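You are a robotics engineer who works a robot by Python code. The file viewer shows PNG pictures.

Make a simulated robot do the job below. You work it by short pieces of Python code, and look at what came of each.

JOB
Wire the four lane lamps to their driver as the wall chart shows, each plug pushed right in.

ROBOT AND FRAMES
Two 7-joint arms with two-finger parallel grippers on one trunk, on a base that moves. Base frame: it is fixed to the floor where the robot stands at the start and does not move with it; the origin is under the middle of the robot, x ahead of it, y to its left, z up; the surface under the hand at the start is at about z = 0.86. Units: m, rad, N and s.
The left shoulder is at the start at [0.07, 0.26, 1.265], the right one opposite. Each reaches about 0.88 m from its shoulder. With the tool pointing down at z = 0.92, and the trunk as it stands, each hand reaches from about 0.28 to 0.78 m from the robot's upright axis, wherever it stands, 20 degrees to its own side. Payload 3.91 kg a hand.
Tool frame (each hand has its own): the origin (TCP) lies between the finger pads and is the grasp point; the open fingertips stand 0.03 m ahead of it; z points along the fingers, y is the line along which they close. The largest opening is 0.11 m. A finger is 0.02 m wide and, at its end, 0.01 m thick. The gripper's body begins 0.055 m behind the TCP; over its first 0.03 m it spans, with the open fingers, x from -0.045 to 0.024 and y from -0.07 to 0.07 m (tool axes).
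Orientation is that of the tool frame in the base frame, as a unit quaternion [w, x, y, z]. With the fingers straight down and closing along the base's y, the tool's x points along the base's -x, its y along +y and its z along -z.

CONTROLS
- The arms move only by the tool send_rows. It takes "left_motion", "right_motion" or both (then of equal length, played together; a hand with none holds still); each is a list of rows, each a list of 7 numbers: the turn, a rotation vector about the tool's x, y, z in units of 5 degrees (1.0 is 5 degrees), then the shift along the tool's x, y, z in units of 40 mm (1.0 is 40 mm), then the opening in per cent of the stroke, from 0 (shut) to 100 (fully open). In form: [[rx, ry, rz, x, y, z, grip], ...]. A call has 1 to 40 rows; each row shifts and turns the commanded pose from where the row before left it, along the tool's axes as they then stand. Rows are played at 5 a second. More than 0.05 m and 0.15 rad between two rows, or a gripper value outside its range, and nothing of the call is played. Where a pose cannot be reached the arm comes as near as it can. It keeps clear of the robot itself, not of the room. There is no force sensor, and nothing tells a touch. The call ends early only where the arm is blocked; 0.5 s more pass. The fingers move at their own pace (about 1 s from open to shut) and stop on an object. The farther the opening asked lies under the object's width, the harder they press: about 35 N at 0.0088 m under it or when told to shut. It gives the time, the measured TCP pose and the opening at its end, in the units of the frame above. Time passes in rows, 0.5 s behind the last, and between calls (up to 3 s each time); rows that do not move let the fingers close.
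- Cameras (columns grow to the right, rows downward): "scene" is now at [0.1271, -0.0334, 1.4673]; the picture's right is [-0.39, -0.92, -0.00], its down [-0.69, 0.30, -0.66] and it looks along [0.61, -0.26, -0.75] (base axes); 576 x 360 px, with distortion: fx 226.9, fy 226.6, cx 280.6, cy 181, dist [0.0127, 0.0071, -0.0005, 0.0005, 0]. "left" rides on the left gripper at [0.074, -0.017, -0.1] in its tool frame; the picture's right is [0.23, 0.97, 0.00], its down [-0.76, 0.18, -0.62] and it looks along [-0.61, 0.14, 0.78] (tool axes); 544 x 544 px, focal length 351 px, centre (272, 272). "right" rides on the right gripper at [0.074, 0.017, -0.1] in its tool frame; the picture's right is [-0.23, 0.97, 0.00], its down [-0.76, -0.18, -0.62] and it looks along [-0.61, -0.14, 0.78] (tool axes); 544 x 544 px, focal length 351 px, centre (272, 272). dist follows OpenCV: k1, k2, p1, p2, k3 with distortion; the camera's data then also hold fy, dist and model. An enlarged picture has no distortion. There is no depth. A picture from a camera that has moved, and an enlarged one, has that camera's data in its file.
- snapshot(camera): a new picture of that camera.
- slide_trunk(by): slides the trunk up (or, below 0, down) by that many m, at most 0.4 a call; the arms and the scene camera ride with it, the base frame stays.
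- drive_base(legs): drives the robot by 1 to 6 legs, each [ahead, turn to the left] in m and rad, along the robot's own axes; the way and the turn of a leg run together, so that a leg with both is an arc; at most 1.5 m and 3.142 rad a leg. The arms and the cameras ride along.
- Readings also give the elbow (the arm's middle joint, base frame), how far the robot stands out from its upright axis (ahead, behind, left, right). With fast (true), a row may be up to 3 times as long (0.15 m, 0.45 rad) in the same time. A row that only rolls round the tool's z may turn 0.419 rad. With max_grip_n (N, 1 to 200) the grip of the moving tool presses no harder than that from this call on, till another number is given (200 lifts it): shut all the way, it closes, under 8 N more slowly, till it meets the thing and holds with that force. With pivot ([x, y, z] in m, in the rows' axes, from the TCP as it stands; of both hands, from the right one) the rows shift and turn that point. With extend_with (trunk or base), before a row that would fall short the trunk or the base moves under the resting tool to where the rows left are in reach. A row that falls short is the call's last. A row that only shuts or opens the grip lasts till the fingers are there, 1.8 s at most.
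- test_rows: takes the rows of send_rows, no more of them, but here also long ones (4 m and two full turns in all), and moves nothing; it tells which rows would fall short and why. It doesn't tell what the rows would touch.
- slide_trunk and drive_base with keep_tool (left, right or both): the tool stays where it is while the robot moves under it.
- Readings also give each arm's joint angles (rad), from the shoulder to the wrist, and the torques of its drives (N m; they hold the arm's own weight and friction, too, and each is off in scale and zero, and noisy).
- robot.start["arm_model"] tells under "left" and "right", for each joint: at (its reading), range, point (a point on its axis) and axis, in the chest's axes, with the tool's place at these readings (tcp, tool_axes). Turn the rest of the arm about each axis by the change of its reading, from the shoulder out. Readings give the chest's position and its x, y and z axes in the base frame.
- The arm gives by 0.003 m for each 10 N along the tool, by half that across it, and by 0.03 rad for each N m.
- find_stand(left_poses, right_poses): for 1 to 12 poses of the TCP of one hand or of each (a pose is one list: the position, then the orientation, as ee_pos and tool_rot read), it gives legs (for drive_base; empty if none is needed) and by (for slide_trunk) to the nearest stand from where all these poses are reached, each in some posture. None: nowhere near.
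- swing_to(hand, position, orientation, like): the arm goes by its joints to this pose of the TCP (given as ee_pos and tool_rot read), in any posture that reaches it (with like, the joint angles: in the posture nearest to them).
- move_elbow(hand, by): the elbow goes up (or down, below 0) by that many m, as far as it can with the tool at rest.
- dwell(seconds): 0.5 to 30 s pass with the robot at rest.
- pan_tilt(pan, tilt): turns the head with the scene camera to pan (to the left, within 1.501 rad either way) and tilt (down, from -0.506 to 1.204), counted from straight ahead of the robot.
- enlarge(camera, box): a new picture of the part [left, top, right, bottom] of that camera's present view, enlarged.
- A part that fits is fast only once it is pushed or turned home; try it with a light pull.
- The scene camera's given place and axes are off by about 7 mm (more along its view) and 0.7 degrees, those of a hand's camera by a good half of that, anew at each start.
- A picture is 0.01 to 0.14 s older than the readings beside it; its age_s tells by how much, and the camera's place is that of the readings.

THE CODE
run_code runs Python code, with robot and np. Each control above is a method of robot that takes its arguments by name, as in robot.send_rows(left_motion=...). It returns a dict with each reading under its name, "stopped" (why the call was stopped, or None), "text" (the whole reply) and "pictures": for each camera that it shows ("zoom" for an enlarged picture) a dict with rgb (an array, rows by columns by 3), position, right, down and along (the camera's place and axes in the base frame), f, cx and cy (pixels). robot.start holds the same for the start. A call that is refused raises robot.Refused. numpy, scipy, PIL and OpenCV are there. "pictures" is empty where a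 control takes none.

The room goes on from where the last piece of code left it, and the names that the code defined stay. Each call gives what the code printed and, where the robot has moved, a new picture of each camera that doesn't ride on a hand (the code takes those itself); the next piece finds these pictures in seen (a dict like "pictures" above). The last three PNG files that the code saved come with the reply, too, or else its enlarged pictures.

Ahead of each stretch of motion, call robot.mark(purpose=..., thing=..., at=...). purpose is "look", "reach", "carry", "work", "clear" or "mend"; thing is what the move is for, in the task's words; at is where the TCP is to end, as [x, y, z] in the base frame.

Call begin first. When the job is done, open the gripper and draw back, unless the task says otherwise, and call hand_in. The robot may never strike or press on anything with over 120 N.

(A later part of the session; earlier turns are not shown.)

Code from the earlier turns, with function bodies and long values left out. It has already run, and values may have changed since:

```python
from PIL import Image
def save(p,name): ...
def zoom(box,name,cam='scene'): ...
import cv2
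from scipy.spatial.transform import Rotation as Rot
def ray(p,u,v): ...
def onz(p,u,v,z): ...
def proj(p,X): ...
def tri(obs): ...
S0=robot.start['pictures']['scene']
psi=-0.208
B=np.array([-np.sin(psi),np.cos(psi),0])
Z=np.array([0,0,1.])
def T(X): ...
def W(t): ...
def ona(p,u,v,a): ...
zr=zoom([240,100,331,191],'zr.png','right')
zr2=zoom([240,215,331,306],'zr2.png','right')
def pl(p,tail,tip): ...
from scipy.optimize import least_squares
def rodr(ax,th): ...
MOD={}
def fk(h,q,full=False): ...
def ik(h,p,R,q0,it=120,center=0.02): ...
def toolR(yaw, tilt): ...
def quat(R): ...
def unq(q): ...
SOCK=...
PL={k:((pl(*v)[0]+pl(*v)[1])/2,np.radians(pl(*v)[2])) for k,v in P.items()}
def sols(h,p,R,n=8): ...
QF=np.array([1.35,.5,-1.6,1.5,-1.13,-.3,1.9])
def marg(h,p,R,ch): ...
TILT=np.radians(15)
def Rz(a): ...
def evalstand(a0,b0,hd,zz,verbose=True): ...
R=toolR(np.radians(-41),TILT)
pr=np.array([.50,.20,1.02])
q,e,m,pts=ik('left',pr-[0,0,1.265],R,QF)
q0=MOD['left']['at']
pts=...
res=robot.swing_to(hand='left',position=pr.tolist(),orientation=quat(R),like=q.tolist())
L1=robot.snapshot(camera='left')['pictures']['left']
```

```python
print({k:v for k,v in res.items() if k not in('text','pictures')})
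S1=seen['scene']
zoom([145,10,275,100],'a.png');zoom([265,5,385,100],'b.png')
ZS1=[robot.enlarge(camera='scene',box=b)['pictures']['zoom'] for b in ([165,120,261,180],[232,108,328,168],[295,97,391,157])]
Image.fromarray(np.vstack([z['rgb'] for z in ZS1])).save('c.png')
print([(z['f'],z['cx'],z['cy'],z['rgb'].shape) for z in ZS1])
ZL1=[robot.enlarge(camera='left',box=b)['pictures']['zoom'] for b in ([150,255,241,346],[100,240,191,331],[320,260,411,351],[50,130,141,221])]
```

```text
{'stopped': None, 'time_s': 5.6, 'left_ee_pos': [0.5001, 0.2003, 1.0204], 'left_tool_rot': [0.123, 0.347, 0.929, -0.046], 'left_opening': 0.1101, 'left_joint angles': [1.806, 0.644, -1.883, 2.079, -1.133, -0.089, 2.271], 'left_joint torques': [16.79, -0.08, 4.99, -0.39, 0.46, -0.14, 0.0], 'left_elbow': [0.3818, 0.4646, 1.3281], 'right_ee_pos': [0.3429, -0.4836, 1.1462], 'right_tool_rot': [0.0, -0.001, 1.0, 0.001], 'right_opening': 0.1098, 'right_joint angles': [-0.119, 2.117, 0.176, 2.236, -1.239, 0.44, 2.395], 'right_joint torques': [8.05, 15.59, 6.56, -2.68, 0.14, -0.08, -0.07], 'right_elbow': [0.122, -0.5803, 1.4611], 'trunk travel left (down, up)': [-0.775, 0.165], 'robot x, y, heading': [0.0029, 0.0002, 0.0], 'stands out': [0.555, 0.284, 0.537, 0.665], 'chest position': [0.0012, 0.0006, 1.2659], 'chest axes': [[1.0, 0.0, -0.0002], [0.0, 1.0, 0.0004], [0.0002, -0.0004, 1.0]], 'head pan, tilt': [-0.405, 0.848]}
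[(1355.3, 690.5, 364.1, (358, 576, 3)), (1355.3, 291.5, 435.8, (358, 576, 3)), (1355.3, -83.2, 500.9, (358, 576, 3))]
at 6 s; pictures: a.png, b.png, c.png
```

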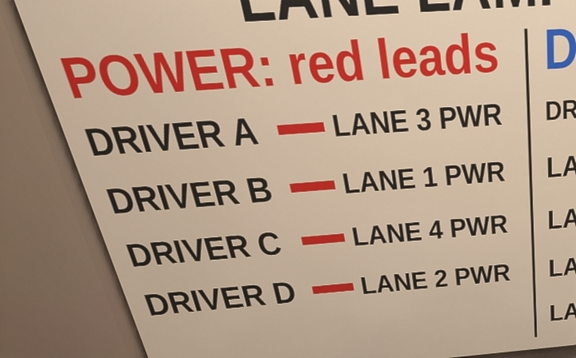

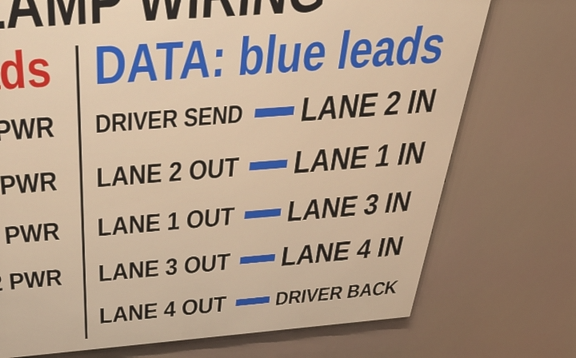

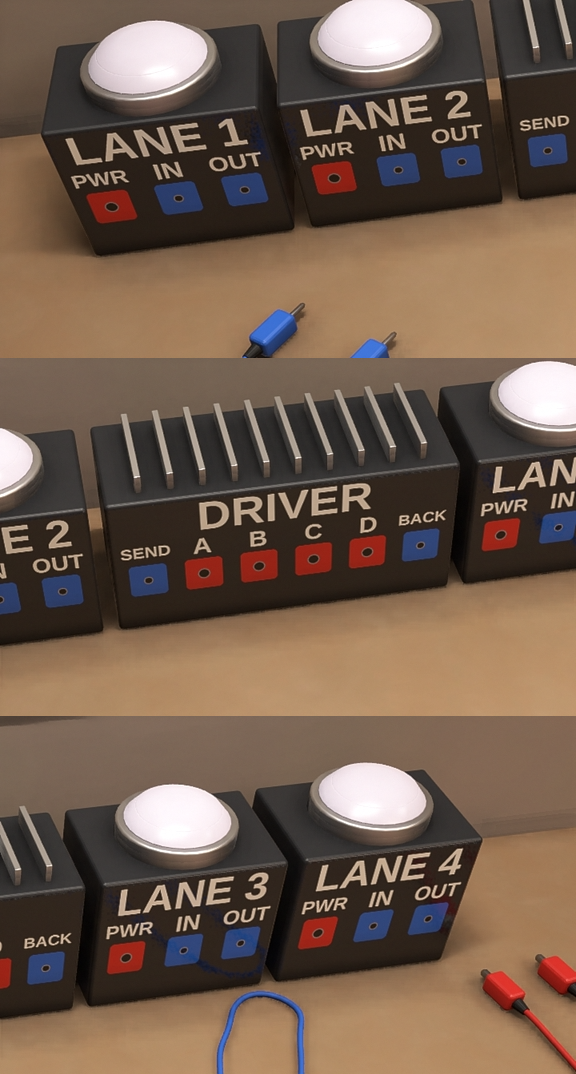

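```python
robot.mark(purpose='look',thing='table, leads and sockets',at=pr.tolist())
res=robot.pan_tilt(pan=0.0,tilt=1.0)
print(res['text'])
for c in [(.19,-.10,-.05,1.345),(.19,-.09,-.08,1.345),(.2,-.09,-.05,1.345),(.2,-.10,0,1.345)]: evalstand(*c)
```

```text
time_s: 6.9
left_ee_pos: [0.4999, 0.2004, 1.0205]
left_tool_rot: [0.124, 0.348, 0.928, -0.045]
left_opening: 0.1101
left_joint angles: [1.806, 0.644, -1.883, 2.08, -1.133, -0.089, 2.269]
left_joint torques: [17.1, -1.01, 4.77, -0.75, 0.41, -0.07, 0.05]
left_elbow: [0.3818, 0.4646, 1.3281]
right_ee_pos: [0.3428, -0.4834, 1.1463]
right_tool_rot: [0.0, -0.001, 1.0, 0.001]
right_opening: 0.1098
right_joint angles: [-0.119, 2.117, 0.176, 2.236, -1.239, 0.44, 2.395]
right_joint torques: [8.25, 15.01, 6.39, -2.31, 0.12, -0.12, -0.09]
right_elbow: [0.122, -0.5803, 1.4611]
trunk travel left (down, up): [-0.775, 0.165]
robot x, y, heading: [0.0029, 0.0002, 0.0]
stands out: [0.555, 0.284, 0.537, 0.665]
chest position: [0.0011, 0.0008, 1.2659]
chest axes: [[1.0, 0.0, -0.0001], [0.0, 1.0, 0.0001], [0.0001, -0.0001, 1.0]]
head pan, tilt: [0.0, 1.002]
[ 0.19  -0.1    1.345] -0.05  lP1:0.34/1.4 lB:0.16/0.9 lC:0.20/0.7 lD:0.10/0.5 rA:0.21/0.7 rO4:0.39/1.2 lB1a:0.33/1.5 lB3b:0.34/2.1 lR2b:0.19/2.3 rB3a:0.08/1.6 rB4b:0.32/2.1 rB5b:0.28/2.2
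[ 0.19  -0.09   1.345] -0.08  lP1:0.34/1.5 lB:0.15/0.9 lC:0.19/0.8 lD:0.12/0.5 rA:0.19/0.7 rO4:0.39/1.2 lB1a:0.33/1.5 lB3b:0.34/2.1 lR2b:0.17/2.3 rB3a:0.08/1.6 rB4b:0.32/2.0 rB5b:0.31/2.2
[ 0.2   -0.09   1.345] -0.05  lP1:0.33/1.5 lB:0.15/0.9 lC:0.18/0.8 lD:0.09/0.6 rA:0.19/0.9 rO4:0.39/1.3 lB1a:0.31/1.6 lB3b:0.34/2.1 lR2b:0.16/2.3 rB3a:0.09/1.7 rB4b:0.32/2.1 rB5b:0.27/2.2
[ 0.2   -0.1    1.345] 0  lP1:0.33/1.4 lB:0.17/0.9 lC:0.17/0.7 lD:0.04/0.5 rA:0.16/0.9 rO4:0.39/1.3 lB1a:0.31/1.5 lB3b:0.34/2.1 lR2b:0.20/2.3 rB3a:0.11/1.7 rB4b:0.32/2.1 rB5b:0.23/2.3
at 7 s; pictures: scene
```

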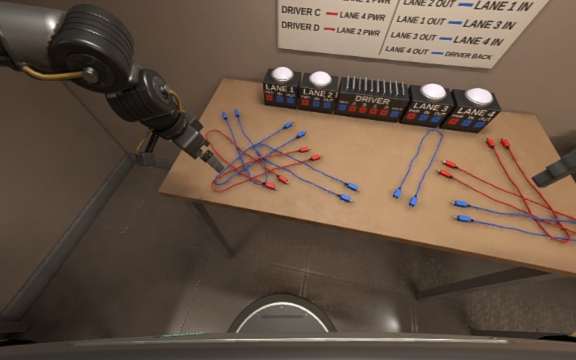

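```python
S2=seen['scene']
tgt=W([.20,-.09,0]);hd=psi-.05
def simlegs(legs,x=0.0029,y=0.0002,h=0):
    for s,t in legs:
        if abs(t)<1e-9: x+=s*np.cos(h);y+=s*np.sin(h)
        else: x+=s/t*(np.sin(h+t)-np.sin(h));y-=s/t*(np.cos(h+t)-np.cos(h))
        h+=t
    return np.array([x,y,h])
mk=lambda v:[[0.03,v[0]],[v[1],0],[0.03,hd-v[0]]]
v=least_squares(lambda v:simlegs(mk(v))[:2]-tgt[:2],[-.7,.15]).x
legs=[[float(a),float(b)] for a,b in mk(v)];print(legs,simlegs(legs))
endp=tgt+Rz(hd)@(pr+[0,0,.08])
robot.mark(purpose='reach',thing='blue lead in the left heap',at=endp.tolist())
res=robot.slide_trunk(by=0.08);print(res['stopped'])
res=robot.drive_base(legs=legs);print(res['text'])
L2=robot.snapshot(camera='left')['pictures']['left'];save(L2,'l.png')
R2=robot.snapshot(camera='right')['pictures']['right'];save(R2,'r.png')
```

```text
[[0.03, -0.7183406372102159], [0.1599892675214505, 0.0], [0.03, 0.4603406372102159]] [ 0.1771 -0.1294 -0.258 ]
None
time_s: 13.8
left_ee_pos: [0.7092, -0.0695, 1.1016]
left_tool_rot: [0.117, 0.469, 0.873, -0.062]
left_opening: 0.1101
left_joint angles: [1.801, 0.646, -1.871, 2.079, -1.141, -0.087, 2.267]
left_joint torques: [16.65, 0.03, 4.58, -0.43, 0.43, -0.1, 0.09]
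left_elbow: [0.6672, 0.2173, 1.4092]
right_ee_pos: [0.3759, -0.6861, 1.2261]
right_tool_rot: [0.0, 0.134, 0.991, 0.0]
right_opening: 0.1098
right_joint angles: [-0.117, 2.121, 0.176, 2.236, -1.239, 0.443, 2.395]
right_joint torques: [8.38, 14.79, 6.34, -2.1, 0.16, -0.19, -0.04]
right_elbow: [0.1418, -0.721, 1.5428]
trunk travel left (down, up): [-0.854, 0.086]
robot x, y, heading: [0.1749, -0.1299, -0.269]
stands out: [0.555, 0.284, 0.537, 0.665]
chest position: [0.1736, -0.1301, 1.3444]
chest axes: [[0.9642, -0.2651, 0.0003], [0.2651, 0.9642, 0.0004], [-0.0004, -0.0003, 1.0]]
head pan, tilt: [0.0, 1.002]
at 14 s; pictures: scene, l.png, r.png
```

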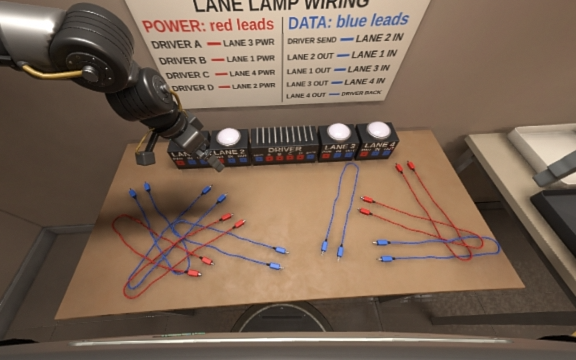

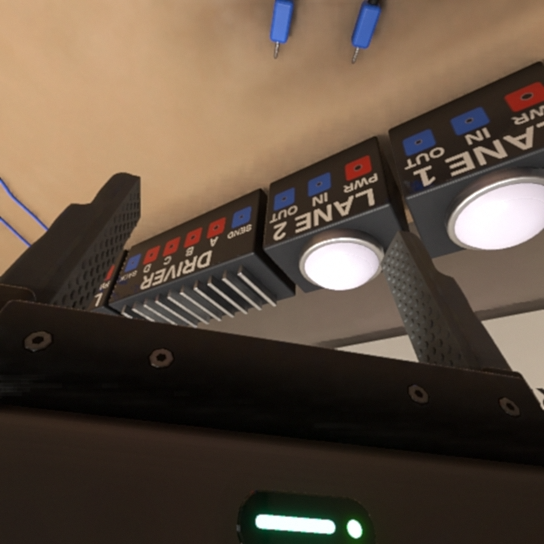

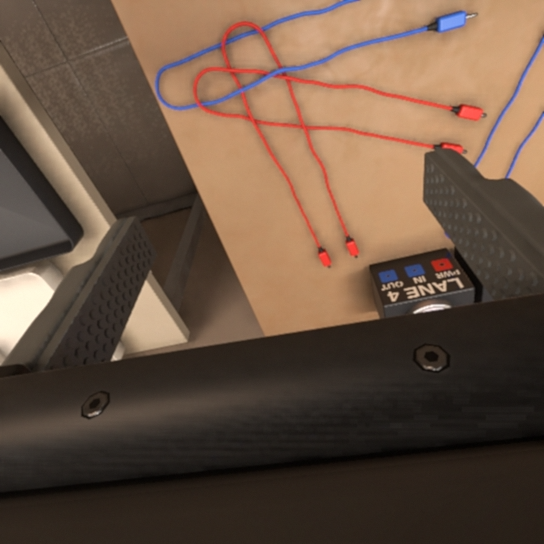

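```python
S3=seen['scene']
SIZE=dict(scene=(576,360),left=(544,544),right=(544,544))
def zat(cam,full,X,w=None):
    Wd,Ht=SIZE[cam]; w=w or (96 if cam=='scene' else 91); h=w*Ht/Wd
    u,v=proj(full,X); u0=int(np.clip(round(u-w/2),0,Wd-w)); v0=int(np.clip(round(v-h/2),0,Ht-h))
    z=robot.enlarge(camera=cam,box=[u0,v0,u0+int(w),v0+int(round(h))])['pictures']['zoom'];z['cam']=cam
    return z
def rect(p,O,U,V,nu,nv,s):
    uu,vv=np.meshgrid((np.arange(nu)-(nu-1)/2)*s,(np.arange(nv)-(nv-1)/2)*s)
    X=O+uu[...,None]*U+vv[...,None]*V
    px=proj(p,X.reshape(-1,3)).reshape(nv,nu,2).astype(np.float32)-0.5
    return cv2.remap(p['rgb'],px[...,0],px[...,1],cv2.INTER_CUBIC,borderMode=cv2.BORDER_CONSTANT)
SP={n:W([.8245,b,.899]) for n,b in SOCK.items()}
ZS3=[zat('scene',S3,SP[n]) for n in ['I2','C','P4']]
ZL2={n:zat('left',L2,SP[n]) for n in ['P1','O1','I2','A','C']}
ZL2['B2a']=zat('left',L2,W(PL['B2a'][0]));ZL2['B2b']=zat('left',L2,W(PL['B2b'][0]))
ZR2={'I4':zat('right',R2,SP['I4']),'R3':zat('right',R2,W((PL['R3a'][0]+PL['R3b'][0])/2)),'R4':zat('right',R2,W((PL['R4a'][0]+PL['R4b'][0])/2)),'B5':zat('right',R2,W(PL['B5a'][0]))}
Image.fromarray(np.vstack([z['rgb'] for z in ZS3])).save('a.png')
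Image.fromarray(np.vstack([np.hstack([ZL2[k]['rgb'] for k in ks]) for ks in (['P1','I2'],['B2a','B2b'])])).save('b.png')
Image.fromarray(np.vstack([np.hstack([ZR2[k]['rgb'] for k in ks]) for ks in (['I4','R3'],['R4','B5'])])).save('c.png')
```

```text
at 14 s; pictures: a.png, b.png, c.png
```

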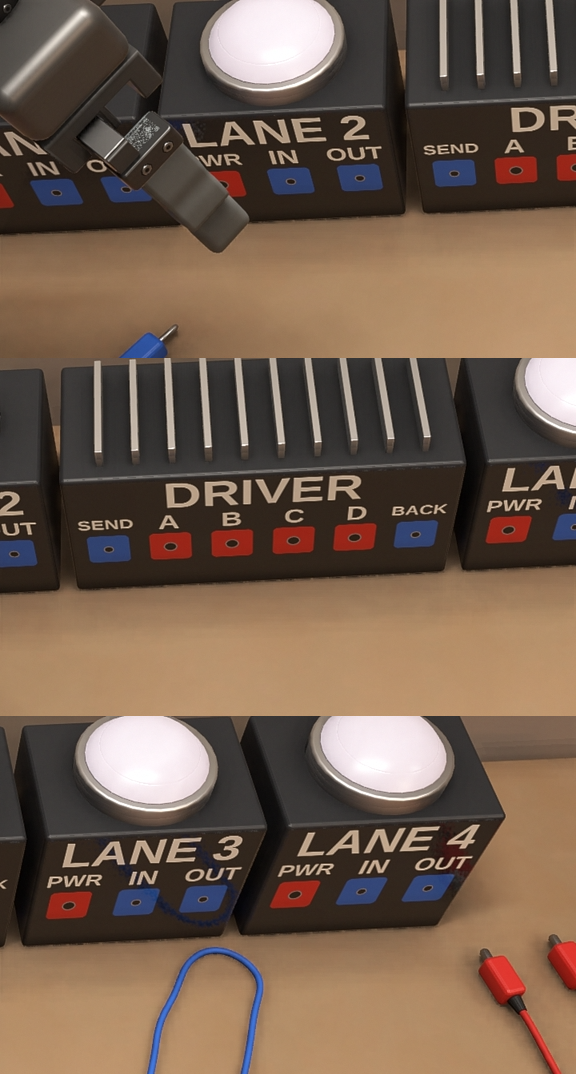

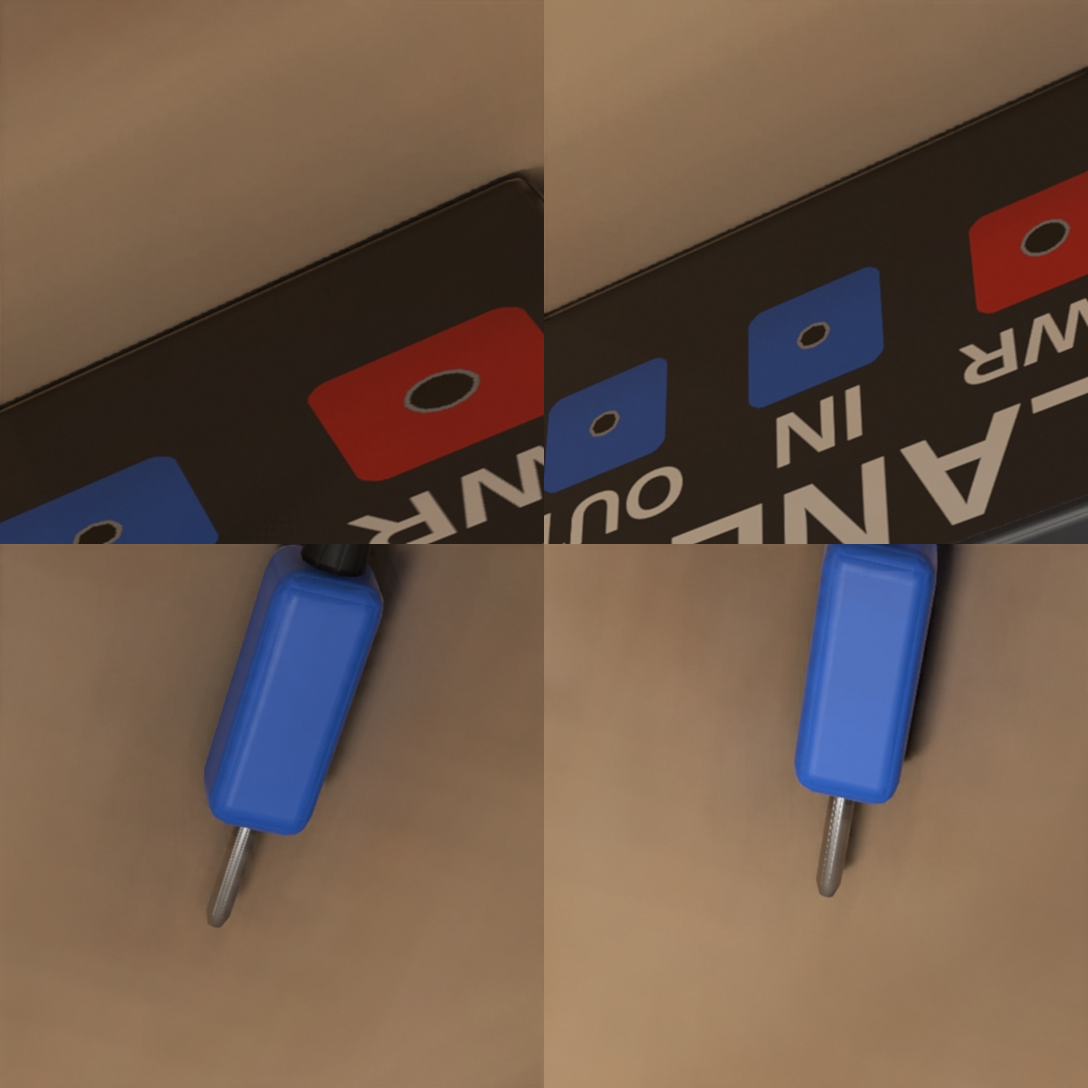

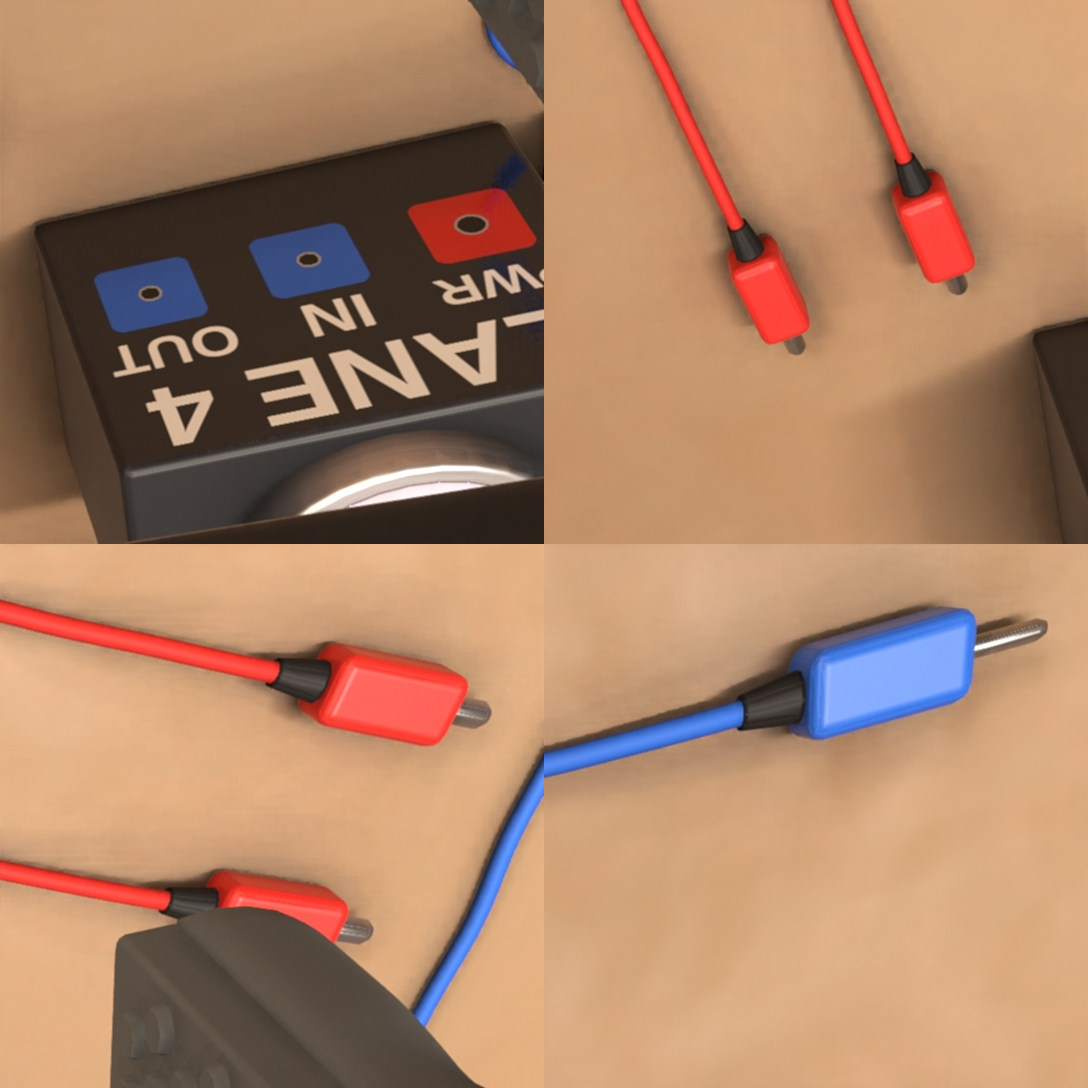

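```python
from scipy import ndimage as ndi
RED={'P1','P2','P3','P4','A','B','C','D'}
def cmask(rgb,red):
    f=cv2.GaussianBlur(rgb.astype(np.float32),(0,0),0.7)+4;r,g,b=f[...,0],f[...,1],f[...,2]
    return ((r>2.05*g)&(r>45)) if red else ((b>1.22*r)&(b>35))
def hole(p,X,red,rad=0.018,s=0.0001):
    n=int(2*(rad+.006)/s)|1
    im=rect(p,X,-B,-Z,n,n,s); m=cmask(im,red)
    lab,k=ndi.label(ndi.binary_fill_holes(m)&~m); best=None
    for i in range(1,k+1):
        mm=lab==i; ar=mm.sum()*s*s*1e6
        if not((25<ar<75) if red else (8<ar<42)): continue
        cy,cx=ndi.center_of_mass(mm); ys,xs=np.nonzero(mm); ev=np.linalg.eigvalsh(np.cov(xs,ys))
        if ev[1]/ev[0]>1.5: continue
        d=np.array([cx-(n-1)/2,cy-(n-1)/2])*s
        if np.linalg.norm(d)<rad and (best is None or np.linalg.norm(d)<best[0]): best=(np.linalg.norm(d),d,ar)
    if best is None: return None
    return proj(p,X-best[1][0]*B-best[1][1]*Z),best[1],best[2]
OBS=[]  # (view id, cam, picture, point name, uv)
def addholes(view,cam,pics,cor=lambda p:p,rad=.018,verbose=True):
    got={}
    for p in pics:
        pc=cor(p)
        for n,X in SP.items():
            if (X-pc['position'])@pc['along']<0.03: continue
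            u,v=proj(pc,X)
            if not(-40<u<p['rgb'].shape[1]+40 and -40<v<p['rgb'].shape[0]+40): continue
            r_=hole(pc,X,n in RED,rad)
            if r_ is not None and n not in got:
                got[n]=r_;OBS.append((view,cam,p,n,r_[0]))
    if verbose: print(view,{n:(np.round(r_[1]*1e3,1).tolist(),round(r_[2])) for n,r_ in got.items()})
addholes('S1','scene',ZS1);addholes('S3','scene',ZS3);addholes('L2','left',list(ZL2.values()));addholes('R2','right',[ZR2['I4']])
Image.fromarray(np.vstack([np.hstack([ZL1[k]['rgb'] for k in ks]) for ks in ([0,1],[2,3])])).save('b.png')
Image.fromarray(rect(ZL2['I2'],SP['I2'],-B,-Z,900,500,.0001)).save('a.png')
```

```text
S1 {'P1': ([0.4, 1.9], 54), 'I1': ([0.2, 1.9], 27), 'O1': ([-0.0, 1.7], 27), 'P2': ([0.1, 1.6], 54), 'I2': ([0.6, 1.5], 28), 'O2': ([0.5, 1.4], 28), 'SEND': ([0.1, 1.3], 28), 'A': ([-0.6, 1.1], 54), 'B': ([-0.3, 1.1], 54), 'C': ([0.2, 1.0], 54), 'D': ([0.2, 0.9], 54), 'BACK': ([0.8, 0.8], 27), 'P3': ([0.6, 0.7], 54), 'I3': ([0.6, 0.4], 22), 'O3': ([0.9, 0.5], 25), 'P4': ([0.5, 0.3], 54), 'I4': ([0.7, 0.1], 26), 'O4': ([0.7, 0.0], 25)}
S3 {'I1': ([0.9, 2.2], 28), 'I2': ([1.9, 1.9], 29), 'O2': ([2.0, 1.8], 29), 'SEND': ([1.9, 1.7], 29), 'A': ([1.4, 1.6], 55), 'B': ([1.9, 1.5], 55), 'C': ([2.5, 1.4], 55), 'D': ([2.6, 1.4], 55), 'BACK': ([3.4, 1.2], 29), 'P3': ([3.4, 1.1], 55), 'I3': ([3.6, 1.1], 28), 'O3': ([4.1, 1.0], 27), 'P4': ([3.9, 0.9], 54), 'I4': ([4.2, 0.7], 27), 'O4': ([4.4, 0.6], 27)}
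L2 {'O1': ([6.8, -15.9], 24), 'P2': ([2.9, -15.4], 45), 'I2': ([0.7, -15.0], 25), 'O2': ([-2.2, -14.7], 25), 'SEND': ([-6.1, -14.2], 26), 'A': ([-9.2, -13.9], 47), 'B': ([-11.0, -13.6], 47)}
R2 {'P4': ([-10.0, 0.4], 52), 'I4': ([-10.0, 0.7], 30), 'O4': ([-10.0, 1.0], 30)}
at 14 s; pictures: b.png, a.png
```

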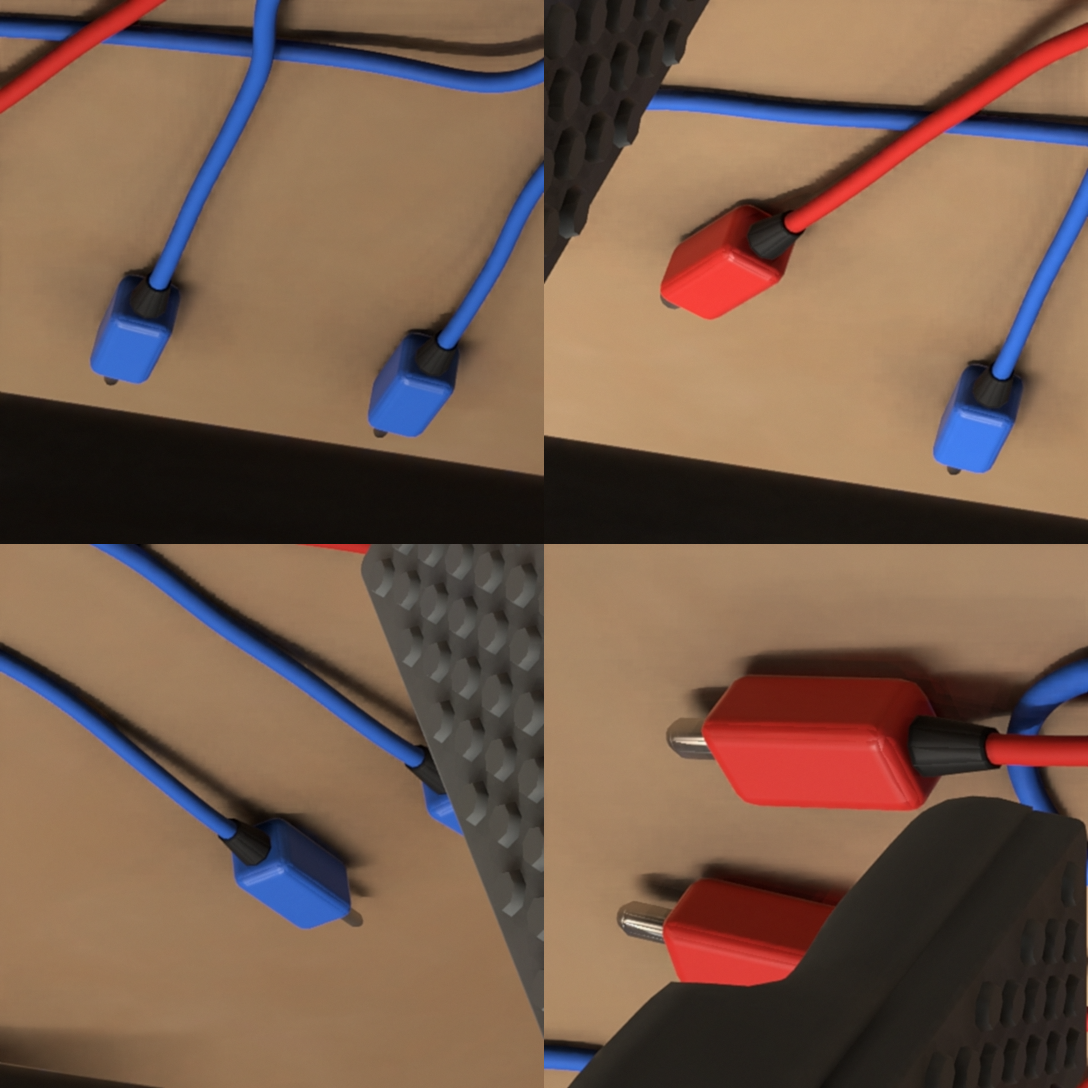

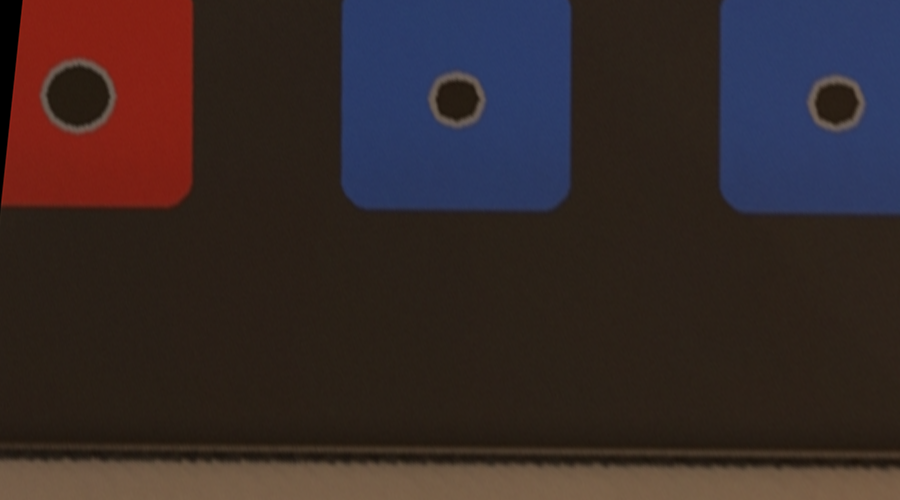

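```python
def fib(n):
    i=np.arange(n)+.5;z=1-2*i/n;ph=i*np.pi*(3-5**.5);r_=np.sqrt(1-z*z);return np.c_[r_*np.cos(ph),r_*np.sin(ph),z]
_d=[]
for i in range(7):
    el=i*np.pi/12
    for j in range(7 if i<6 else 1):
        az=j*np.pi/12;_d.append([np.cos(el)*np.cos(az),np.cos(el)*np.sin(az),np.sin(el)])
_d=np.array(_d);SG=np.array([[i,j,k] for i in(-1,1) for j in(-1,1) for k in(-1,1)])
def bodypts(dim):
    L_,W_,H_,r_=dim
    return ((np.array([L_,W_,H_])/2-r_+r_*_d)[None]*SG[:,None]).reshape(-1,3)
def hull2(px):
    idx=cv2.convexHull(px.astype(np.float32),returnPoints=False)[:,0];return px[idx]
def sdist(H,pts):
    e=np.roll(H,-1,0)-H;ln=np.linalg.norm(e,axis=1);ok=ln>1e-3;e=e[ok];H=H[ok];n=np.c_[e[:,1],-e[:,0]]/ln[ok,None]
    if np.mean(np.sum(n*(H-H.mean(0)),1))<0:n=-n
    return (pts@n.T-np.sum(n*H,1)).max(1)
def plugcontour(p,X,red,n=120):
    m=cmask(p['rgb'],red);dep=(X-p['position'])@p['along'];k=int(p['f']/dep*0.0055)|1
    mo=cv2.morphologyEx(m.astype(np.uint8),cv2.MORPH_OPEN,cv2.getStructuringElement(cv2.MORPH_ELLIPSE,(k,k)))
    lab,kk=ndi.label(mo)
    if kk==0: return None
    uv=proj(p,X);cs=np.array(ndi.center_of_mass(mo,lab,range(1,kk+1)))[:,::-1];i=np.argmin(np.linalg.norm(cs-uv,axis=1))
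    if np.linalg.norm(cs[i]-uv)>p['f']/dep*0.02: return None
    mm=m&ndi.binary_dilation(lab==i+1,iterations=max(2,k//2))
    ys,xs=np.nonzero(mm);H=hull2(np.c_[xs,ys].astype(float))
    c=max(cv2.findContours(mm.astype(np.uint8),cv2.RETR_EXTERNAL,cv2.CHAIN_APPROX_NONE)[0],key=len)[:,0].astype(float)
    c=c[(sdist(H,c)>-max(1.2,p['f']/dep*0.0003))&(c[:,0]>1)&(c[:,1]>1)&(c[:,0]<m.shape[1]-2)&(c[:,1]<m.shape[0]-2)]
    if len(c)<20: return None
    c=c[np.linspace(0,len(c)-1,min(n,len(c))).astype(int)]
    d=c-H.mean(0);return c+0.5+0.4*d/np.linalg.norm(d,axis=1)[:,None]
def corr(p,e):
    Rc=np.stack([p['right'],p['down'],p['along']],1);U,_,Vt=np.linalg.svd(Rc);Rc=U@Vt
    q=dict(p);q['position']=np.array(p['position'])+Rc@e[:3];Rn=Rc@Rot.from_rotvec(e[3:]).as_matrix()
    q['right'],q['down'],q['along']=Rn.T;return q
PX={k:W(v[0]) for k,v in PL.items()}
ZP3={k:zat('scene',S3,X) for k,X in PX.items()}
POBS=[]
def addplug(view,cam,p,k,uv=None):
    X=PX[k] if uv is None else onz(p,*uv,.868)
    c=plugcontour(p,X,k[0]=='R')
    if c is None: print('miss',view,k);return
    POBS.append((view,cam,p,k,c))
for k in PX: addplug('S3','scene',ZP3[k],k)
addplug('L2','left',ZL2['B2a'],'B2a',(290,160));addplug('L2','left',ZL2['B2b'],'B2b',(320,130))
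addplug('L1','left',ZL1[0],'B2b',(135,335));addplug('L1','left',ZL1[0],'B2a',(415,390));addplug('L1','left',ZL1[1],'R1a',(180,265));addplug('L1','left',ZL1[2],'B1b',(295,330));addplug('L1','left',ZL1[3],'R2b',(265,200))
addplug('R0','right',zr,'B5b',(215,170));addplug('R0','right',zr,'B5a',(210,425));addplug('R0','right',zr2,'R4b',(330,185));addplug('R0','right',zr2,'R4a',(230,335))
addplug('R2','right',ZR2['R3'],'R3b',(225,290));addplug('R2','right',ZR2['R3'],'R3a',(390,230));addplug('R2','right',ZR2['R4'],'R4b',(385,150));addplug('R2','right',ZR2['B5'],'B5a',(340,130))
for k,uv in dict(B3a=(141,130),B3b=(163,105),R2b=(313,172),R2a=(284,181),R1b=(205,216),R1a=(225,237)).items(): pass
def tile(ims,nc,sz=None):
    ims=[cv2.resize(i,sz) if sz else i for i in ims];ims+= [np.zeros_like(ims[0])]*(-len(ims)%nc)
    return np.vstack([np.hstack(ims[i:i+nc]) for i in range(0,len(ims),nc)])
def crop(im,c,half,out=220):
    M=np.array([[out/(2*half),0,-(c[0]-half)*out/(2*half)],[0,out/(2*half),-(c[1]-half)*out/(2*half)]]);return cv2.warpAffine(im,M,(out,out)),M
ims=[]
for view,cam,p,k,c in POBS:
    im,M=crop(p['rgb'],c.mean(0),np.ptp(c,axis=0).max()*.75,180)
    for u,v in (c-.5)@M[:,:2].T+M[:,2]: cv2.circle(im,(int(round(u)),int(round(v))),1,(0,255,0),-1)
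    cv2.putText(im,view+k,(2,14),0,.5,(255,255,255));ims.append(im)
Image.fromarray(tile(ims,6)).save('a.png')
```

```text
at 14 s; pictures: a.png
```

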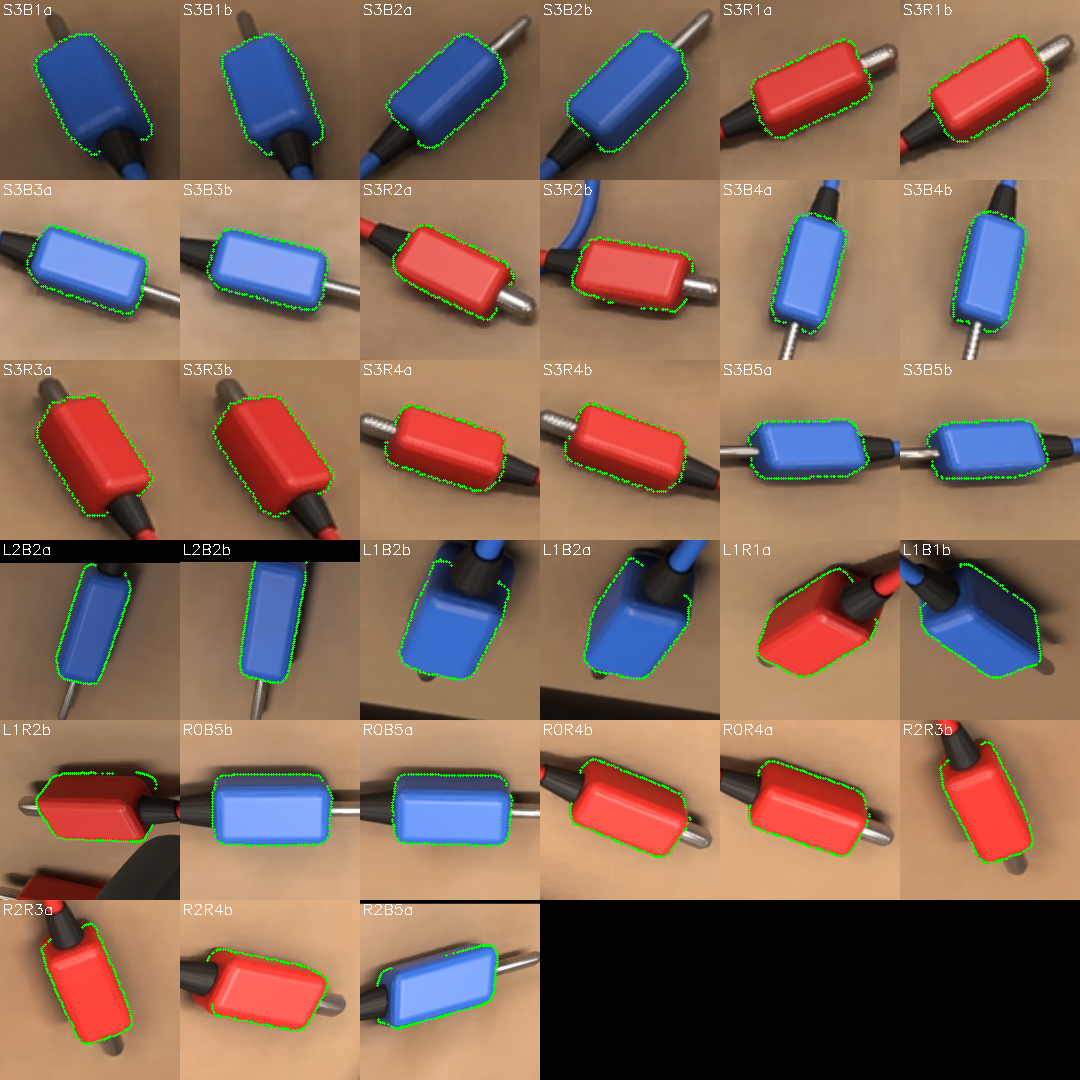

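```python
class BA:
    def __init__(s): s.x={};s.prior={};s.blocks=[]
    def var(s,k,x0,sig):
        if k not in s.x:
            s.x[k]=np.array(x0,float);s.prior[k]=(np.array(x0,float),np.array(sig,float)*np.ones(len(x0)))
    def add(s,keys,fn,tag=None): s.blocks.append((keys,fn,tag))
    def solve(s,it=12,c=3.,free=None):
        ks=[k for k in s.x if free is None or k in free];off={};n=0
        for k in ks: off[k]=n;n+=len(s.x[k])
        for t in range(it):
            H=np.zeros((n,n));g=np.zeros(n);cost=0
            for k in ks:
                x0,sg=s.prior[k];i=np.arange(off[k],off[k]+len(x0));H[i,i]+=1/sg**2;g[i]+=(s.x[k]-x0)/sg**2
            for keys,fn,tag in s.blocks:
                if not any(k in off for k in keys): continue
                args=[s.x[k] for k in keys];r0,wt=fn(*args);J=[];idx=[]
                for a,k in enumerate(keys):
                    if k not in off: continue
                    for j in range(len(args[a])):
                        aa=list(args);v=args[a].copy();v[j]+=1e-6;aa[a]=v;J.append((fn(*aa)[0]-r0)/1e-6);idx.append(off[k]+j)
                J=np.array(J).T;cc=c*max(1,30*0.4**t);w=wt/(1+(r0/cc)**2);cost+=np.sum(wt*cc*cc*np.log1p((r0/cc)**2))
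                H[np.ix_(idx,idx)]+=J.T@(J*w[:,None]);g[idx]+=J.T@(w*r0)
            dx=-np.linalg.solve(H,g)
            for k in ks: s.x[k]=s.x[k]+dx[off[k]:off[k]+len(s.x[k])]
        C=np.linalg.inv(H);s.sd={k:np.sqrt(np.diag(C)[off[k]:off[k]+len(s.x[k])]) for k in ks};return cost
def drivec(p,d):
    R_=Rz(d[2]);q=dict(p);q['position']=R_@p['position']+[d[0],d[1],0]
    for k in('right','down','along'):q[k]=R_@p[k]
    return q
PRE={'S0','S1','L0','L1','R0'}
def sockb(n,g):
    # g: lane pitch, driver pitch, inner lane centre, outer lane centre
    drv=['SEND','A','B','C','D','BACK']
    if n in drv: return (2.5-drv.index(n))*g[1]
    return {'1':g[3],'2':g[2],'3':-g[2],'4':-g[3]}[n[1]]+{'P':1,'I':0,'O':-1}[n[0]]*g[0]
def sockpos(n,row,g): return row[:3]+sockb(n,g)*np.array([-np.sin(row[3]),np.cos(row[3]),0])
def plugR(yaw,pitch=0,roll=0): return Rot.from_euler('ZYX',[yaw,pitch,roll]).as_matrix()
ba=BA()
ba.var('scene',np.zeros(6),[.005,.005,.008,.01,.01,.01]);ba.var('left',np.zeros(6),[.003,.003,.004,.006,.006,.006]);ba.var('right',np.zeros(6),[.003,.003,.004,.006,.006,.006])
ba.var('drive',np.zeros(3),[.002,.002,.003]);ba.var('row',list(W([.8245,-.141,.899]))+[psi],[.03,.03,.03,.05]);ba.var('g',[.04,.036,.188,.324],[1e-5,1e-5,.005,.005])
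ba.var('zt',[.86],[.01]);ba.var('dimB',[.028,.014,.014,.0025],[.005,.005,.005,.001]);ba.var('dimR',[.028,.015,.015,.0025],[.005,.005,.005,.001])
def vcam(p,view,e,n_,d):
    q=corr(p,e+n_);return drivec(q,d) if view in PRE else q
def vvar(view): ba.var('v'+view,np.zeros(6),[.0003]*3+[.001]*3)
def ba_hole(view,cam,p,n,uv):
    vvar(view);dep=(SP[n]-p['position'])@p['along'];sig=np.hypot(.4,p['f']/dep*.00005)
    ba.add([cam,'v'+view,'drive','row','g'],lambda e,n_,d,row,g:((proj(vcam(p,view,e,n_,d),sockpos(n,row,g))-uv)/sig,1.),(view,n))
def ba_plug(view,cam,p,k,c,key=None,x0=None):
    vvar(view);key=key or k;x0=x0 if x0 is not None else [PX[k][0],PX[k][1],PL[k][1]+psi]
    ba.var(key,list(x0)+[0,0],[.03,.03,.3,.004,.004]);dep=(np.r_[x0[:2],.868]-p['position'])@p['along'];sig=np.hypot(.5,p['f']/dep*.00008)
    def fn(e,n_,d,x,zt,dim):
        X=bodypts(dim)@plugR(*x[2:]).T+[x[0],x[1],zt[0]+dim[2]/2]
        return sdist(hull2(proj(vcam(p,view,e,n_,d),X)),c)/sig,12/len(c)
    ba.add([cam,'v'+view,'drive',key,'zt','dim'+k[0]],fn,(view,k))
for o in OBS: ba_hole(*o)
for o in POBS: ba_plug(*o)
import time;t=time.time();print(ba.solve(14),time.time()-t)
def report(keys=None):
    for k in keys or ['scene','left','right','drive','row','g','zt','dimB','dimR']: print(k,np.round(ba.x[k]*1e3,2),'+-',np.round(ba.sd.get(k,0)*1e3,2))
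report();report([k for k in ba.x if k[0]=='v'])
print({tag:round(float(np.sqrt(np.mean(fn(*[ba.x[k] for k in keys])[0]**2))),1) for keys,fn,tag in ba.blocks})
```

```text
884.8850889340546 14.109234809875488
scene [-4.59 -5.35 13.56  4.65  3.48  7.45] +- [1.56 2.03 2.2  1.63 1.92 2.41]
left [-0.71 -0.51 -7.53 -2.63 -1.79 -0.21] +- [1.6  1.97 2.35 1.35 2.55 1.92]
right [-4.5   2.03  6.22 -6.49  1.8   2.35] +- [1.63 1.85 2.29 1.83 2.57 2.52]
drive [ 0.36  0.2  -0.11] +- [0.64 0.84 0.87]
row [ 781.91 -310.09  903.85 -214.88] +- [1.65 2.1  2.24 2.94]
g [ 40.    36.   184.92 319.89] +- [0.01 0.01 0.13 0.21]
zt [863.74] +- [2.24]
dimB [29.08 15.01 14.19  1.23] +- [0.41 0.42 0.37 0.2 ]
dimR [27.77 13.65 14.06  3.04] +- [0.11 0.07 0.17 0.14]
vS1 [ 0.07 -0.01 -0.07  0.17  0.24  0.27] +- [0.29 0.29 0.28 0.78 0.82 0.8 ]
vS3 [-0.09 -0.01  0.09 -0.13 -0.21 -0.19] +- [0.29 0.29 0.28 0.78 0.81 0.8 ]
vL2 [-0.35  0.15 -0.07 -0.42 -0.82  0.31] +- [0.28 0.27 0.28 0.86 0.87 0.88]
vR2 [ 0.22  0.2  -0.24 -0.64  1.32  0.32] +- [0.28 0.29 0.28 0.87 0.86 0.9 ]
vL1 [ 0.34 -0.15  0.03  0.35  0.78 -0.31] +- [0.28 0.27 0.28 0.86 0.86 0.88]
vR0 [-0.27 -0.18  0.28  0.46 -1.27 -0.26] +- [0.29 0.29 0.28 0.86 0.87 0.91]
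{('S1', 'P1'): 0.3, ('S1', 'I1'): 0.1, ('S1', 'O1'): 0.1, ('S1', 'P2'): 0.1, ('S1', 'I2'): 0.1, ('S1', 'O2'): 0.2, ('S1', 'SEND'): 0.0, ('S1', 'A'): 0.1, ('S1', 'B'): 0.2, ('S1', 'C'): 0.2, ('S1', 'D'): 0.2, ('S1', 'BACK'): 0.3, ('S1', 'P3'): 0.1, ('S1', 'I3'): 0.3, ('S1', 'O3'): 0.3, ('S1', 'P4'): 0.1, ('S1', 'I4'): 0.2, ('S1', 'O4'): 0.1, ('S3', 'I1'): 0.4, ('S3', 'I2'): 0.4, ('S3', 'O2'): 0.3, ('S3', 'SEND'): 0.2, ('S3', 'A'): 0.1, ('S3', 'B'): 0.0, ('S3', 'C'): 0.1, ('S3', 'D'): 0.2, ('S3', 'BACK'): 0.1, ('S3', 'P3'): 0.1, ('S3', 'I3'): 0.2, ('S3', 'O3'): 0.2, ('S3', 'P4'): 0.2, ('S3', 'I4'): 0.1, ('S3', 'O4'): 0.1, ('L2', 'O1'): 0.1, ('L2', 'P2'): 0.3, ('L2', 'I2'): 0.2, ('L2', 'O2'): 0.0, ('L2', 'SEND'): 0.3, ('L2', 'A'): 0.3, ('L2', 'B'): 0.4, ('R2', 'P4'): 0.3, ('R2', 'I4'): 0.1, ('R2', 'O4'): 0.3, ('S3', 'B1a'): 5.2, ('S3', 'B1b'): 5.3, ('S3', 'B2a'): 4.9, ('S3', 'B2b'): 5.3, ('S3', 'R1a'): 1.0, ('S3', 'R1b'): 0.7, ('S3', 'B3a'): 5.3, ('S3', 'B3b'): 5.5, ('S3', 'R2a'): 0.8, ('S3', 'R2b'): 1.2, ('S3', 'B4a'): 4.7, ('S3', 'B4b'): 5.2, ('S3', 'R3a'): 0.7, ('S3', 'R3b'): 0.7, ('S3', 'R4a'): 1.0, ('S3', 'R4b'): 0.9, ('S3', 'B5a'): 5.7, ('S3', 'B5b'): 5.6, ('L2', 'B2a'): 11.8, ('L2', 'B2b'): 9.2, ('L1', 'B2b'): 10.8, ('L1', 'B2a'): 10.0, ('L1', 'R1a'): 1.5, ('L1', 'B1b'): 10.1, ('L1', 'R2b'): 5.1, ('R0', 'B5b'): 10.0, ('R0', 'B5a'): 9.6, ('R0', 'R4b'): 1.0, ('R0', 'R4a'): 1.0, ('R2', 'R3b'): 1.3, ('R2', 'R3a'): 1.6, ('R2', 'R4b'): 2.5, ('R2', 'B5a'): 13.0}
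at 14 s; pictures: none, as the robot has not moved
```

```python
def overlays(obs,nc=5,out=216):
    ims=[]
    for view,cam,p,k,c in obs:
        pc=vcam(p,view,ba.x[cam],ba.x['v'+view],ba.x['drive']);x=ba.x[k];dim=ba.x['dim'+k[0]]
        H=hull2(proj(pc,bodypts(dim)@plugR(*x[2:]).T+[x[0],x[1],ba.x['zt'][0]+dim[2]/2]))
        im,M=crop(p['rgb'],c.mean(0),np.ptp(c,axis=0).max()*.75,out)
        cv2.polylines(im,[np.round(((H-.5)@M[:,:2].T+M[:,2])*16).astype(np.int32)],True,(0,255,0),1,cv2.LINE_AA,4)
        cv2.putText(im,view+k,(2,14),0,.5,(255,255,255));ims.append(im)
    return tile(ims,nc)
Image.fromarray(overlays([o for o in POBS if o[3][0]=='B' or o[0]!='S3'])).save('a.png')
```

```text
at 14 s; pictures: a.png
```

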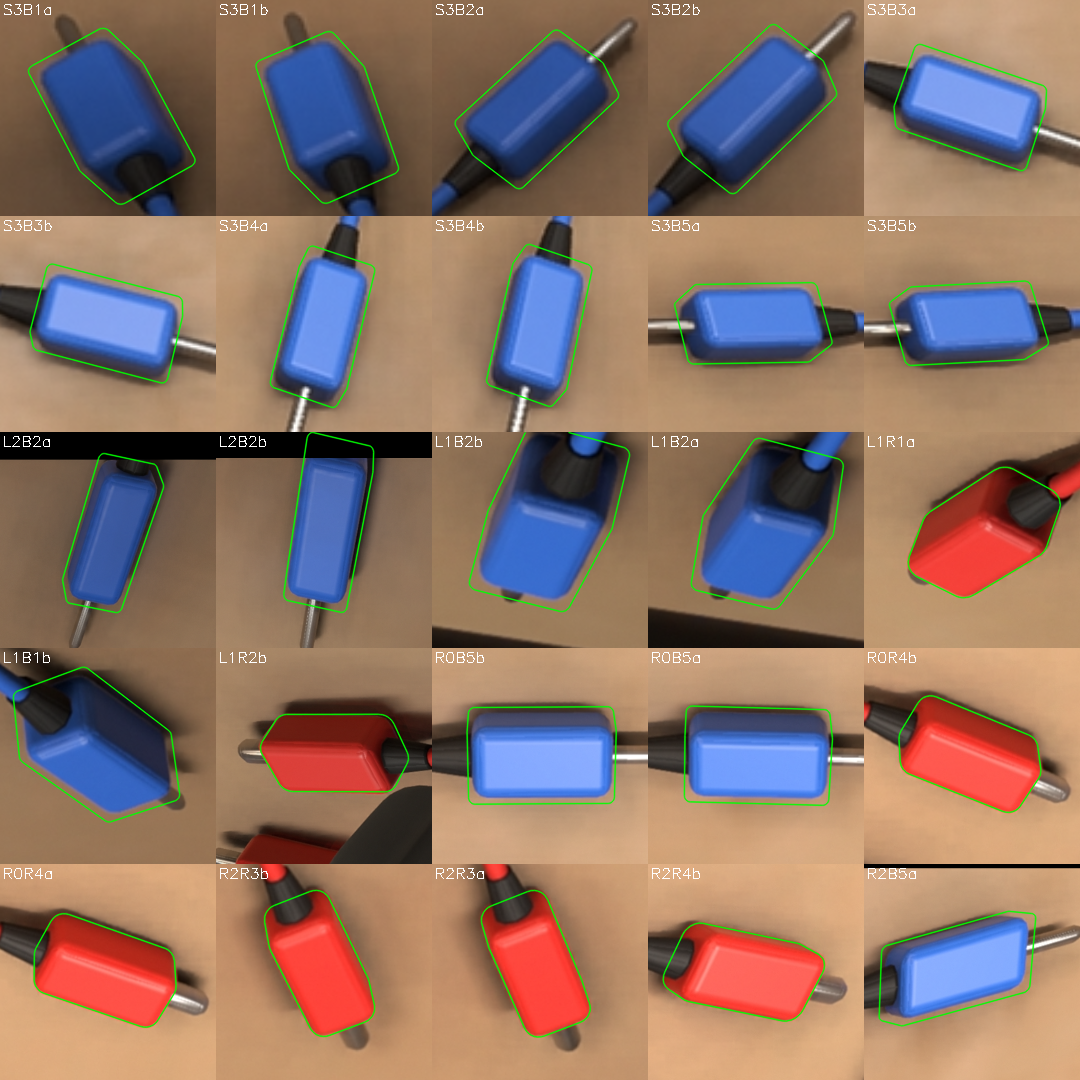

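```python
from scipy.spatial import ConvexHull
def hull2(px): return px[ConvexHull(px).vertices]
ba.x['dimB']=np.array([.028,.014,.014,.0028])
t=time.time();print(ba.solve(10),time.time()-t)
report();report([k for k in ba.x if k[0]=='v'])
def resid(f=lambda t:True): print({tag:round(float(np.sqrt(np.mean(fn(*[ba.x[k] for k in keys])[0]**2))),1) for keys,fn,tag in ba.blocks if f(tag)})
resid(lambda t:t[1] in PX)
Image.fromarray(overlays([o for o in POBS if o[3][0]=='B' or o[0]!='S3'])).save('a.png')
```

```text
501.92372492080005 14.8401038646698
scene [-4.76 -6.19 13.26  2.92  3.96  7.38] +- [1.51 1.99 2.17 1.62 1.9  2.39]
left [-0.17 -0.99 -7.49 -2.93 -3.97 -0.76] +- [1.51 1.96 2.33 1.31 2.53 1.9 ]
right [-4.25  1.62  5.87 -6.44  0.83  1.84] +- [1.56 1.77 2.24 1.79 2.54 2.5 ]
drive [ 0.05  0.06 -0.14] +- [0.64 0.84 0.86]
row [ 781.17 -310.23  903.58 -214.89] +- [1.53 2.07 2.22 2.92]
g [ 40.    36.   184.96 319.87] +- [0.01 0.01 0.13 0.21]
zt [863.61] +- [2.22]
dimB [28.01 13.64 14.56  3.48] +- [0.08 0.05 0.13 0.1 ]
dimR [27.86 13.64 14.31  3.16] +- [0.11 0.07 0.15 0.13]
vS1 [ 0.07 -0.04 -0.06  0.37  0.14  0.16] +- [0.29 0.29 0.28 0.78 0.81 0.8 ]
vS3 [-0.09  0.01  0.07 -0.34 -0.1  -0.09] +- [0.29 0.29 0.28 0.78 0.81 0.8 ]
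vL2 [-0.38  0.04 -0.02 -0.13 -1.23 -0.14] +- [0.28 0.27 0.28 0.86 0.86 0.88]
vR2 [ 0.27  0.14 -0.07 -0.51  1.11  0.51] +- [0.28 0.29 0.28 0.86 0.86 0.89]
vL1 [ 0.38 -0.05 -0.02  0.05  1.12  0.12] +- [0.28 0.27 0.28 0.86 0.86 0.88]
vR0 [-0.31 -0.12  0.1   0.33 -1.08 -0.46] +- [0.28 0.29 0.28 0.86 0.86 0.9 ]
{('S3', 'B1a'): 0.9, ('S3', 'B1b'): 1.0, ('S3', 'B2a'): 0.8, ('S3', 'B2b'): 1.1, ('S3', 'R1a'): 0.8, ('S3', 'R1b'): 0.7, ('S3', 'B3a'): 1.3, ('S3', 'B3b'): 1.5, ('S3', 'R2a'): 0.8, ('S3', 'R2b'): 1.1, ('S3', 'B4a'): 0.9, ('S3', 'B4b'): 0.9, ('S3', 'R3a'): 0.7, ('S3', 'R3b'): 0.7, ('S3', 'R4a'): 1.0, ('S3', 'R4b'): 0.8, ('S3', 'B5a'): 1.0, ('S3', 'B5b'): 0.9, ('L2', 'B2a'): 1.1, ('L2', 'B2b'): 1.2, ('L1', 'B2b'): 4.4, ('L1', 'B2a'): 3.1, ('L1', 'R1a'): 1.7, ('L1', 'B1b'): 1.1, ('L1', 'R2b'): 4.7, ('R0', 'B5b'): 1.2, ('R0', 'B5a'): 1.1, ('R0', 'R4b'): 1.0, ('R0', 'R4a'): 1.0, ('R2', 'R3b'): 1.4, ('R2', 'R3a'): 1.7, ('R2', 'R4b'): 2.5, ('R2', 'B5a'): 2.6}
at 14 s; pictures: a.png
```

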